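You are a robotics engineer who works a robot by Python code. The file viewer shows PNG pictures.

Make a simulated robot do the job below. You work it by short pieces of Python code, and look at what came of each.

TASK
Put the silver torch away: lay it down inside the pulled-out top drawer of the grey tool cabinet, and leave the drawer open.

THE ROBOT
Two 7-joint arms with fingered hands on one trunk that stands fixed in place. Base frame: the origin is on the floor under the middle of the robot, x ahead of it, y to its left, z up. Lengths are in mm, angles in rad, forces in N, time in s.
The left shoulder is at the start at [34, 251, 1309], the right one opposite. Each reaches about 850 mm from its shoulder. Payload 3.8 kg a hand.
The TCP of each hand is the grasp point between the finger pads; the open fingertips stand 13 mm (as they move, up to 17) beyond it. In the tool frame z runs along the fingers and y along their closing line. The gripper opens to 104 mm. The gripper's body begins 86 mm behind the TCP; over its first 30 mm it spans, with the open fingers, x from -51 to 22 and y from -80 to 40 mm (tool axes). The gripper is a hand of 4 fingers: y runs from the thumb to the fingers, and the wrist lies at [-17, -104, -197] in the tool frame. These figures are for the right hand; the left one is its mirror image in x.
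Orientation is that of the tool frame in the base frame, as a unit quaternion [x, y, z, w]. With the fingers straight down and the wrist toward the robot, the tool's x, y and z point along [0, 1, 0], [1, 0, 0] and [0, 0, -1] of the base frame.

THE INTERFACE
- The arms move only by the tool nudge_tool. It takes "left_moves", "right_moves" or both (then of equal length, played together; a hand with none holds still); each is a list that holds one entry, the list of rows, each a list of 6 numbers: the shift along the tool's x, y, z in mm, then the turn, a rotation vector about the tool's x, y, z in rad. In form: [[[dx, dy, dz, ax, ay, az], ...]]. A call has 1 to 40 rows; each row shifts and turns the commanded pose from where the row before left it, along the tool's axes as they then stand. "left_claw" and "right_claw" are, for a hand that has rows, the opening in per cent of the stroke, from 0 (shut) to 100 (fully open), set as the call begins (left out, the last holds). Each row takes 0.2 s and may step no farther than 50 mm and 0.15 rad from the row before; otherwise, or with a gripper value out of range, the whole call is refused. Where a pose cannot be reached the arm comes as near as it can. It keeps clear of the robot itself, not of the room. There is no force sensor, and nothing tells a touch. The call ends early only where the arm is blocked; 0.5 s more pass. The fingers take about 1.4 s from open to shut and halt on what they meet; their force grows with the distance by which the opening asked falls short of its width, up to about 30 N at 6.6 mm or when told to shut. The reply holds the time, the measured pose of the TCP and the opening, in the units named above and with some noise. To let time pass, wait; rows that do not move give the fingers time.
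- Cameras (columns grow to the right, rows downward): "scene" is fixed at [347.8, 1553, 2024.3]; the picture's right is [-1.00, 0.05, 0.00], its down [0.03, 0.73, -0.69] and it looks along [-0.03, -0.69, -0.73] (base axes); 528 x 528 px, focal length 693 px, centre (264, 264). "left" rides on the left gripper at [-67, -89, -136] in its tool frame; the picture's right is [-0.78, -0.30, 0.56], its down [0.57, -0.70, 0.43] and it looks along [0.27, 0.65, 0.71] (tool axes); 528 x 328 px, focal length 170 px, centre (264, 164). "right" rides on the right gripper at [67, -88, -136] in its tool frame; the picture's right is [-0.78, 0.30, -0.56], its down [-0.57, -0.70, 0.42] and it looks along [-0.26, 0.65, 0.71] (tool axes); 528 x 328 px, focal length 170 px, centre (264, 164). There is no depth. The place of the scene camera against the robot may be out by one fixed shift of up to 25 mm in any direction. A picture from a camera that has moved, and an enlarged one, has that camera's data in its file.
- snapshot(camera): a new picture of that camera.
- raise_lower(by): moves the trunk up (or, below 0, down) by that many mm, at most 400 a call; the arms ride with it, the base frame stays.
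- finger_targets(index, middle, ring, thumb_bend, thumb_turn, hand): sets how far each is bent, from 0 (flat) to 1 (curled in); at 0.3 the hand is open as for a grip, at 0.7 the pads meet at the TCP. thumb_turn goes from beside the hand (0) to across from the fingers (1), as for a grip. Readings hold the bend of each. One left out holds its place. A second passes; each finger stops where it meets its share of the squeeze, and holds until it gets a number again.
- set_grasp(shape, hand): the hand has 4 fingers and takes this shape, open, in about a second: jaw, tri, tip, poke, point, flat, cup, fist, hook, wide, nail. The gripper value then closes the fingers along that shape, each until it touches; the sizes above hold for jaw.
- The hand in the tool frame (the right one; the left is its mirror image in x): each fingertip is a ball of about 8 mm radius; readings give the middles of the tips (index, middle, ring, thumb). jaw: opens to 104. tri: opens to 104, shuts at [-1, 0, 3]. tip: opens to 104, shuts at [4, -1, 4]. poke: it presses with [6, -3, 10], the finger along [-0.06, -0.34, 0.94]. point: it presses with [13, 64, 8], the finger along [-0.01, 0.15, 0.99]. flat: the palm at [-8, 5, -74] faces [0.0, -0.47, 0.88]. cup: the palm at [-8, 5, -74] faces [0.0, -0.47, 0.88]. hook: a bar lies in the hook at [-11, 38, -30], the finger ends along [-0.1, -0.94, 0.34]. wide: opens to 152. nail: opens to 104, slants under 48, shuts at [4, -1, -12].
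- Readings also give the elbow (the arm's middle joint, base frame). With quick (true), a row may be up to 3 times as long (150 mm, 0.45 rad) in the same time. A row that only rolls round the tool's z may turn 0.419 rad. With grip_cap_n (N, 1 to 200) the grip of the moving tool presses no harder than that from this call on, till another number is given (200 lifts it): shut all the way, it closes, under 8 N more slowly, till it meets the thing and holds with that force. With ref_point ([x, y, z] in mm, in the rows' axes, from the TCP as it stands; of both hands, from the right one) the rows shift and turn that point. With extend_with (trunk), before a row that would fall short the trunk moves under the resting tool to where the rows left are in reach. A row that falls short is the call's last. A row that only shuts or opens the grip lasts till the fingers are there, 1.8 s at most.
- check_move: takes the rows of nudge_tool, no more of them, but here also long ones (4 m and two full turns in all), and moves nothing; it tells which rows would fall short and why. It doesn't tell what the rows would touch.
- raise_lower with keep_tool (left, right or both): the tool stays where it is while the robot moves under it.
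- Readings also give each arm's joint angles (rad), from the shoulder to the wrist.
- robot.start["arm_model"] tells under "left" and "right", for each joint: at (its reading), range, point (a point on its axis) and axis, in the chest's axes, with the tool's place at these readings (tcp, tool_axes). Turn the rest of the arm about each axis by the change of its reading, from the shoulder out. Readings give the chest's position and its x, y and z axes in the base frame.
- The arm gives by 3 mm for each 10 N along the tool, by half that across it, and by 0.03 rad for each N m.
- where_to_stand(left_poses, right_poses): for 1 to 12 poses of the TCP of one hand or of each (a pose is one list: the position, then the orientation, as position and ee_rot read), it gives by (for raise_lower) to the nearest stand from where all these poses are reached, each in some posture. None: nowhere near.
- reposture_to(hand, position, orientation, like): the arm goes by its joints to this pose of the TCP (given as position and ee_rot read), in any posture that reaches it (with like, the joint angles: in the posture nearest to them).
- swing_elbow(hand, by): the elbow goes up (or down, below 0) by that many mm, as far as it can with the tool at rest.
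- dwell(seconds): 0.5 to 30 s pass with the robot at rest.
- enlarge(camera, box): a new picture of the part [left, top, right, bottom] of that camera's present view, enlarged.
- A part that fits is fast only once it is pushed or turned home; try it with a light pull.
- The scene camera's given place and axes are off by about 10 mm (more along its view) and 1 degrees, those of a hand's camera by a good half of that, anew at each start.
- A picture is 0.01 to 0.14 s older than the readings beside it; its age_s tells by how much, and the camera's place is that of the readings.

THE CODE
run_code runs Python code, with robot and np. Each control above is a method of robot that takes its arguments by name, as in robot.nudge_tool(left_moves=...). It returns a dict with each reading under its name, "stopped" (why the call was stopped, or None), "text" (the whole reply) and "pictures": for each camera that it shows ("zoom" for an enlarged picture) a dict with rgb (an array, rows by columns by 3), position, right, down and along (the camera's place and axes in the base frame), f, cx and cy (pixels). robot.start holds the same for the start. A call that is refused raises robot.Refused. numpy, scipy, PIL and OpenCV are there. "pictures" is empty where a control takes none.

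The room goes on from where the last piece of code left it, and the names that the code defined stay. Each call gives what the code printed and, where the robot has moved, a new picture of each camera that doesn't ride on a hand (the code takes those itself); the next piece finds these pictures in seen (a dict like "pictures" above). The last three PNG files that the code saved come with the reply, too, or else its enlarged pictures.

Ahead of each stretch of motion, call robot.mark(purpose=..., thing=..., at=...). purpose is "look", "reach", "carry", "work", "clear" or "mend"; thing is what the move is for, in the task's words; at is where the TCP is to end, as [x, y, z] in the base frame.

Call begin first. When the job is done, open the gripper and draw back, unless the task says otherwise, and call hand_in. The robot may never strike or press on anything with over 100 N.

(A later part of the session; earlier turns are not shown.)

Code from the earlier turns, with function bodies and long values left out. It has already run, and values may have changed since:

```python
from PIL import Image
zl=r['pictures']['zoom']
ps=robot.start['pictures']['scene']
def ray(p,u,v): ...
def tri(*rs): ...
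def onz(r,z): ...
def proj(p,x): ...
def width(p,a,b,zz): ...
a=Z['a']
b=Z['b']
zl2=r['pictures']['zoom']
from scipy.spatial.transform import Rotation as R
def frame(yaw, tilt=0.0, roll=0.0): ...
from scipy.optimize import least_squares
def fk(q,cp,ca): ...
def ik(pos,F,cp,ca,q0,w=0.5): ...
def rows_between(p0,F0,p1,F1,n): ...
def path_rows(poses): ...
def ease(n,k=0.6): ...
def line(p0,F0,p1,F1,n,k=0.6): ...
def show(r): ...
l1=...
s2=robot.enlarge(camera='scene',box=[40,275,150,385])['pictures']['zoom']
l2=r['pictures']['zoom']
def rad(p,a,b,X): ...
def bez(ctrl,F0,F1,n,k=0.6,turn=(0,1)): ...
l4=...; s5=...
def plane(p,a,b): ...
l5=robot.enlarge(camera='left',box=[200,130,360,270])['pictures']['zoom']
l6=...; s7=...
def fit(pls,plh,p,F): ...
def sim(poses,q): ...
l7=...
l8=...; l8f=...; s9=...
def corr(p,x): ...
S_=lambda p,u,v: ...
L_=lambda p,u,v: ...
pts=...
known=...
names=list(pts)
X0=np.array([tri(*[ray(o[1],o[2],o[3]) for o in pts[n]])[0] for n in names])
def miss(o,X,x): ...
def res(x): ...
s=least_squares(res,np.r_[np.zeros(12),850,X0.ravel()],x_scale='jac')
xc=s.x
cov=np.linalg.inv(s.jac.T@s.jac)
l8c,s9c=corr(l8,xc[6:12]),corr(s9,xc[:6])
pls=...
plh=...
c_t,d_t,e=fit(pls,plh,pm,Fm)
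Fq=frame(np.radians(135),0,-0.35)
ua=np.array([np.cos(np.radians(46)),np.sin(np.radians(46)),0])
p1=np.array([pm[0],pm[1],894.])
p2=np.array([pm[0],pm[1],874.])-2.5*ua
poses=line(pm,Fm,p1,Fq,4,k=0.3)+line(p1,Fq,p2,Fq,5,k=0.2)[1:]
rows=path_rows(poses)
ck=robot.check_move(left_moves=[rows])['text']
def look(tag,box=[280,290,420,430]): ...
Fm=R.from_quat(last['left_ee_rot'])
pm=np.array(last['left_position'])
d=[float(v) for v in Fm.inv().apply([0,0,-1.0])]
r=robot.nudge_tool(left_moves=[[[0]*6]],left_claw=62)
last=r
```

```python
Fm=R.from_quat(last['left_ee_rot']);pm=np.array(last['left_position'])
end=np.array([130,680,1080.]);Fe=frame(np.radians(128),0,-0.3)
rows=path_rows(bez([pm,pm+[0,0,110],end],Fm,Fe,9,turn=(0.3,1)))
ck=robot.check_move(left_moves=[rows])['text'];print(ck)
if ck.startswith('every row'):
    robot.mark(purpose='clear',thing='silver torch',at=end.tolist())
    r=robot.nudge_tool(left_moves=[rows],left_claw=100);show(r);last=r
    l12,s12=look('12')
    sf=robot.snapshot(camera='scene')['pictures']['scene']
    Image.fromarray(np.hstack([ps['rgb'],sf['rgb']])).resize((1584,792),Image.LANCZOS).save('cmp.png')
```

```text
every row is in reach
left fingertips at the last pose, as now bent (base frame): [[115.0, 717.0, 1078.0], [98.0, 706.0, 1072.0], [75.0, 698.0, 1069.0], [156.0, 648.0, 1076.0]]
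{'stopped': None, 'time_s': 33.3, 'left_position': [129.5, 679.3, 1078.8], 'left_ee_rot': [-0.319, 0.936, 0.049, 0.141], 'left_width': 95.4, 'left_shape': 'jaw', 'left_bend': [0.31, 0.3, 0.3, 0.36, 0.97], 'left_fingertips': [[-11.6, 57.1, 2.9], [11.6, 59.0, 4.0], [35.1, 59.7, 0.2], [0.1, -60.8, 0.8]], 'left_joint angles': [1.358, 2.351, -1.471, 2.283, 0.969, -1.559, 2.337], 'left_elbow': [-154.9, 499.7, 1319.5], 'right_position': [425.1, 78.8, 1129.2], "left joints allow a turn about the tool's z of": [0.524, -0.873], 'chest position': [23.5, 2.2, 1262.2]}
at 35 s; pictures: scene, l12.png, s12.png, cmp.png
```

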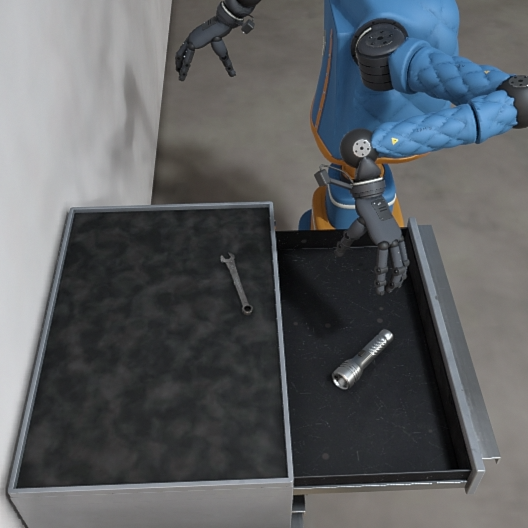

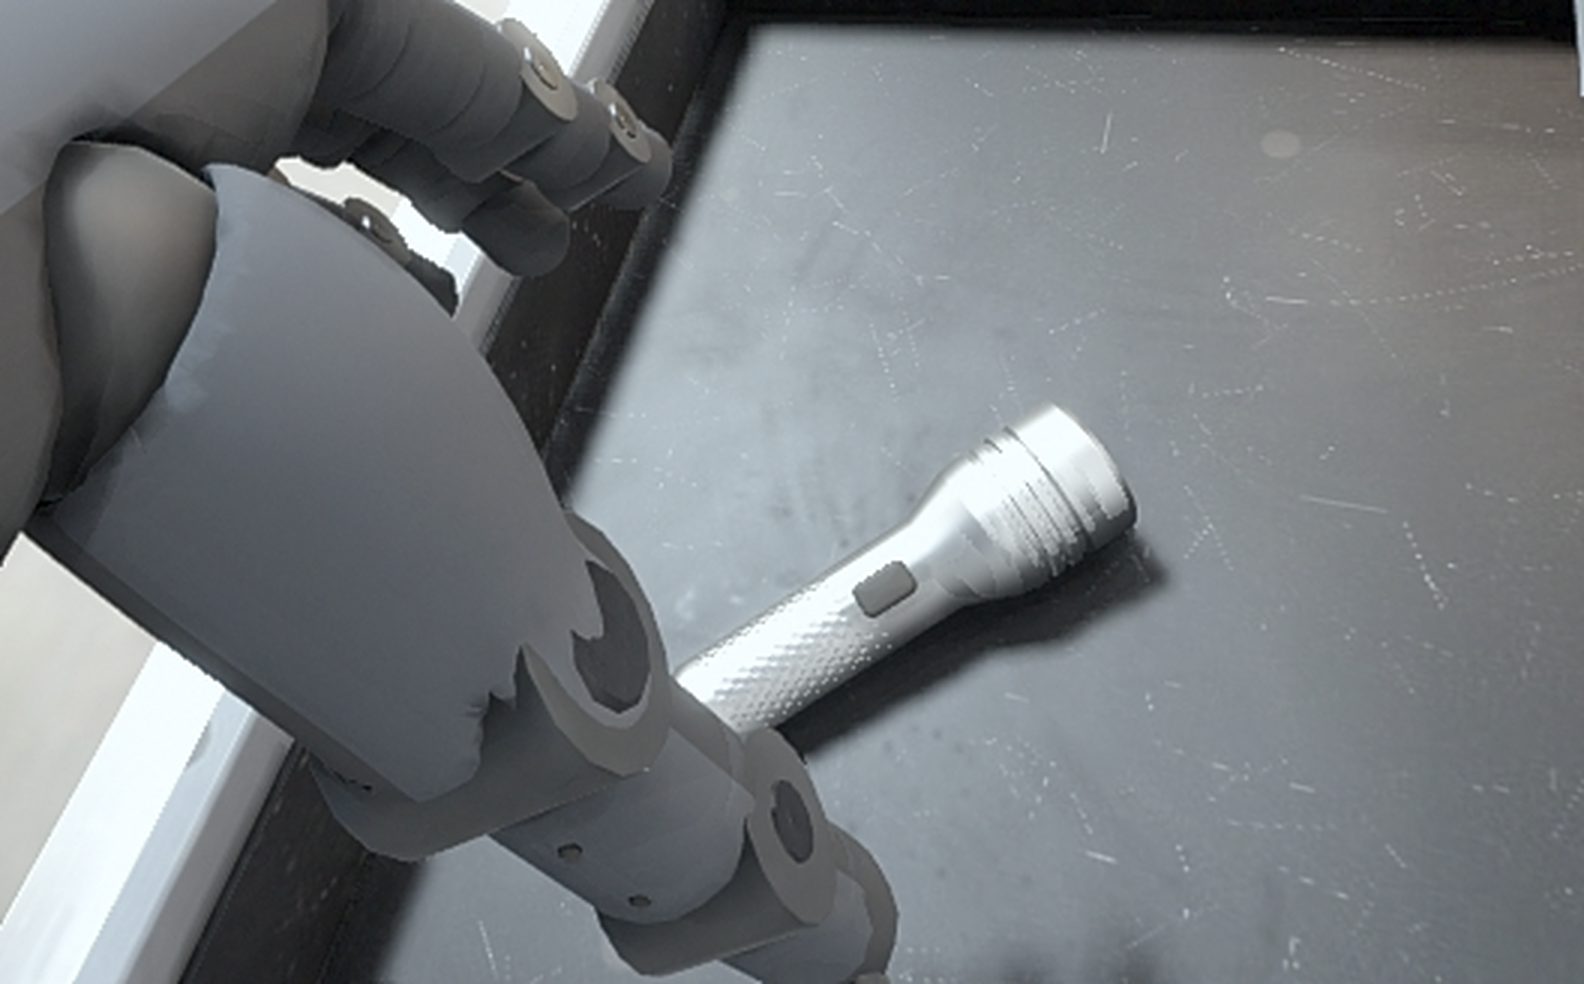

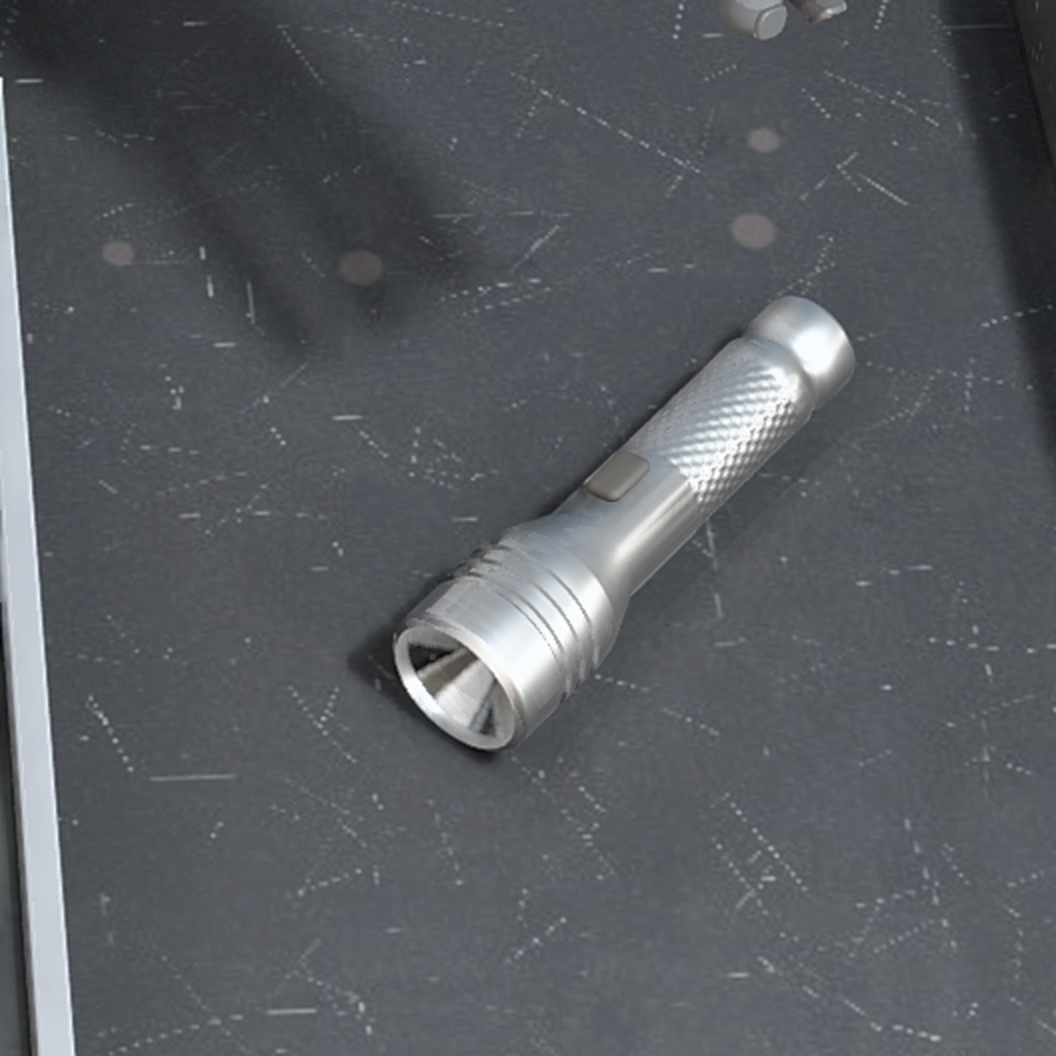

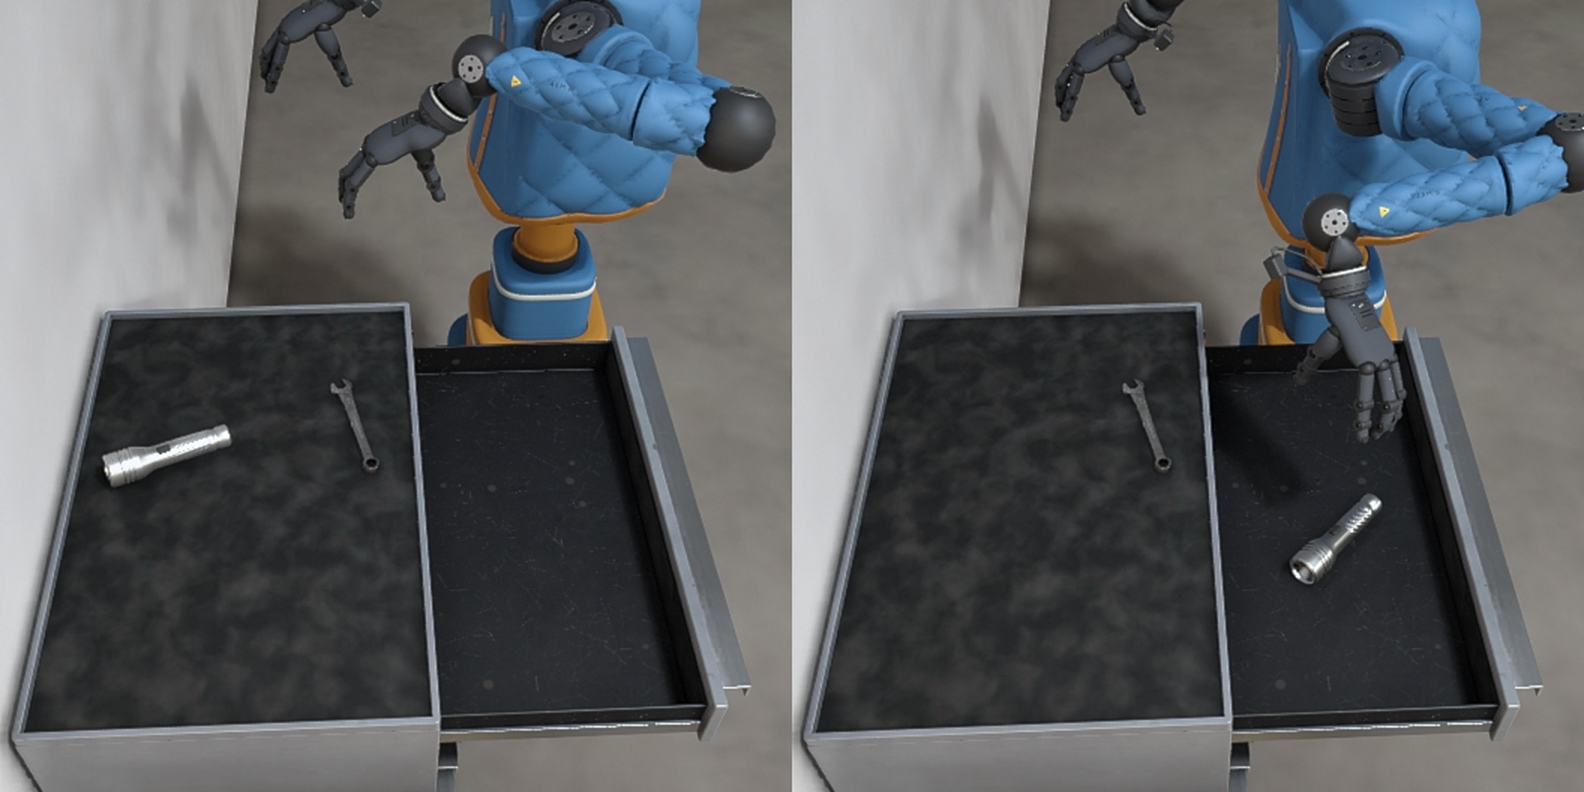

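Request:
hand_in()

```text
Handed in.
```

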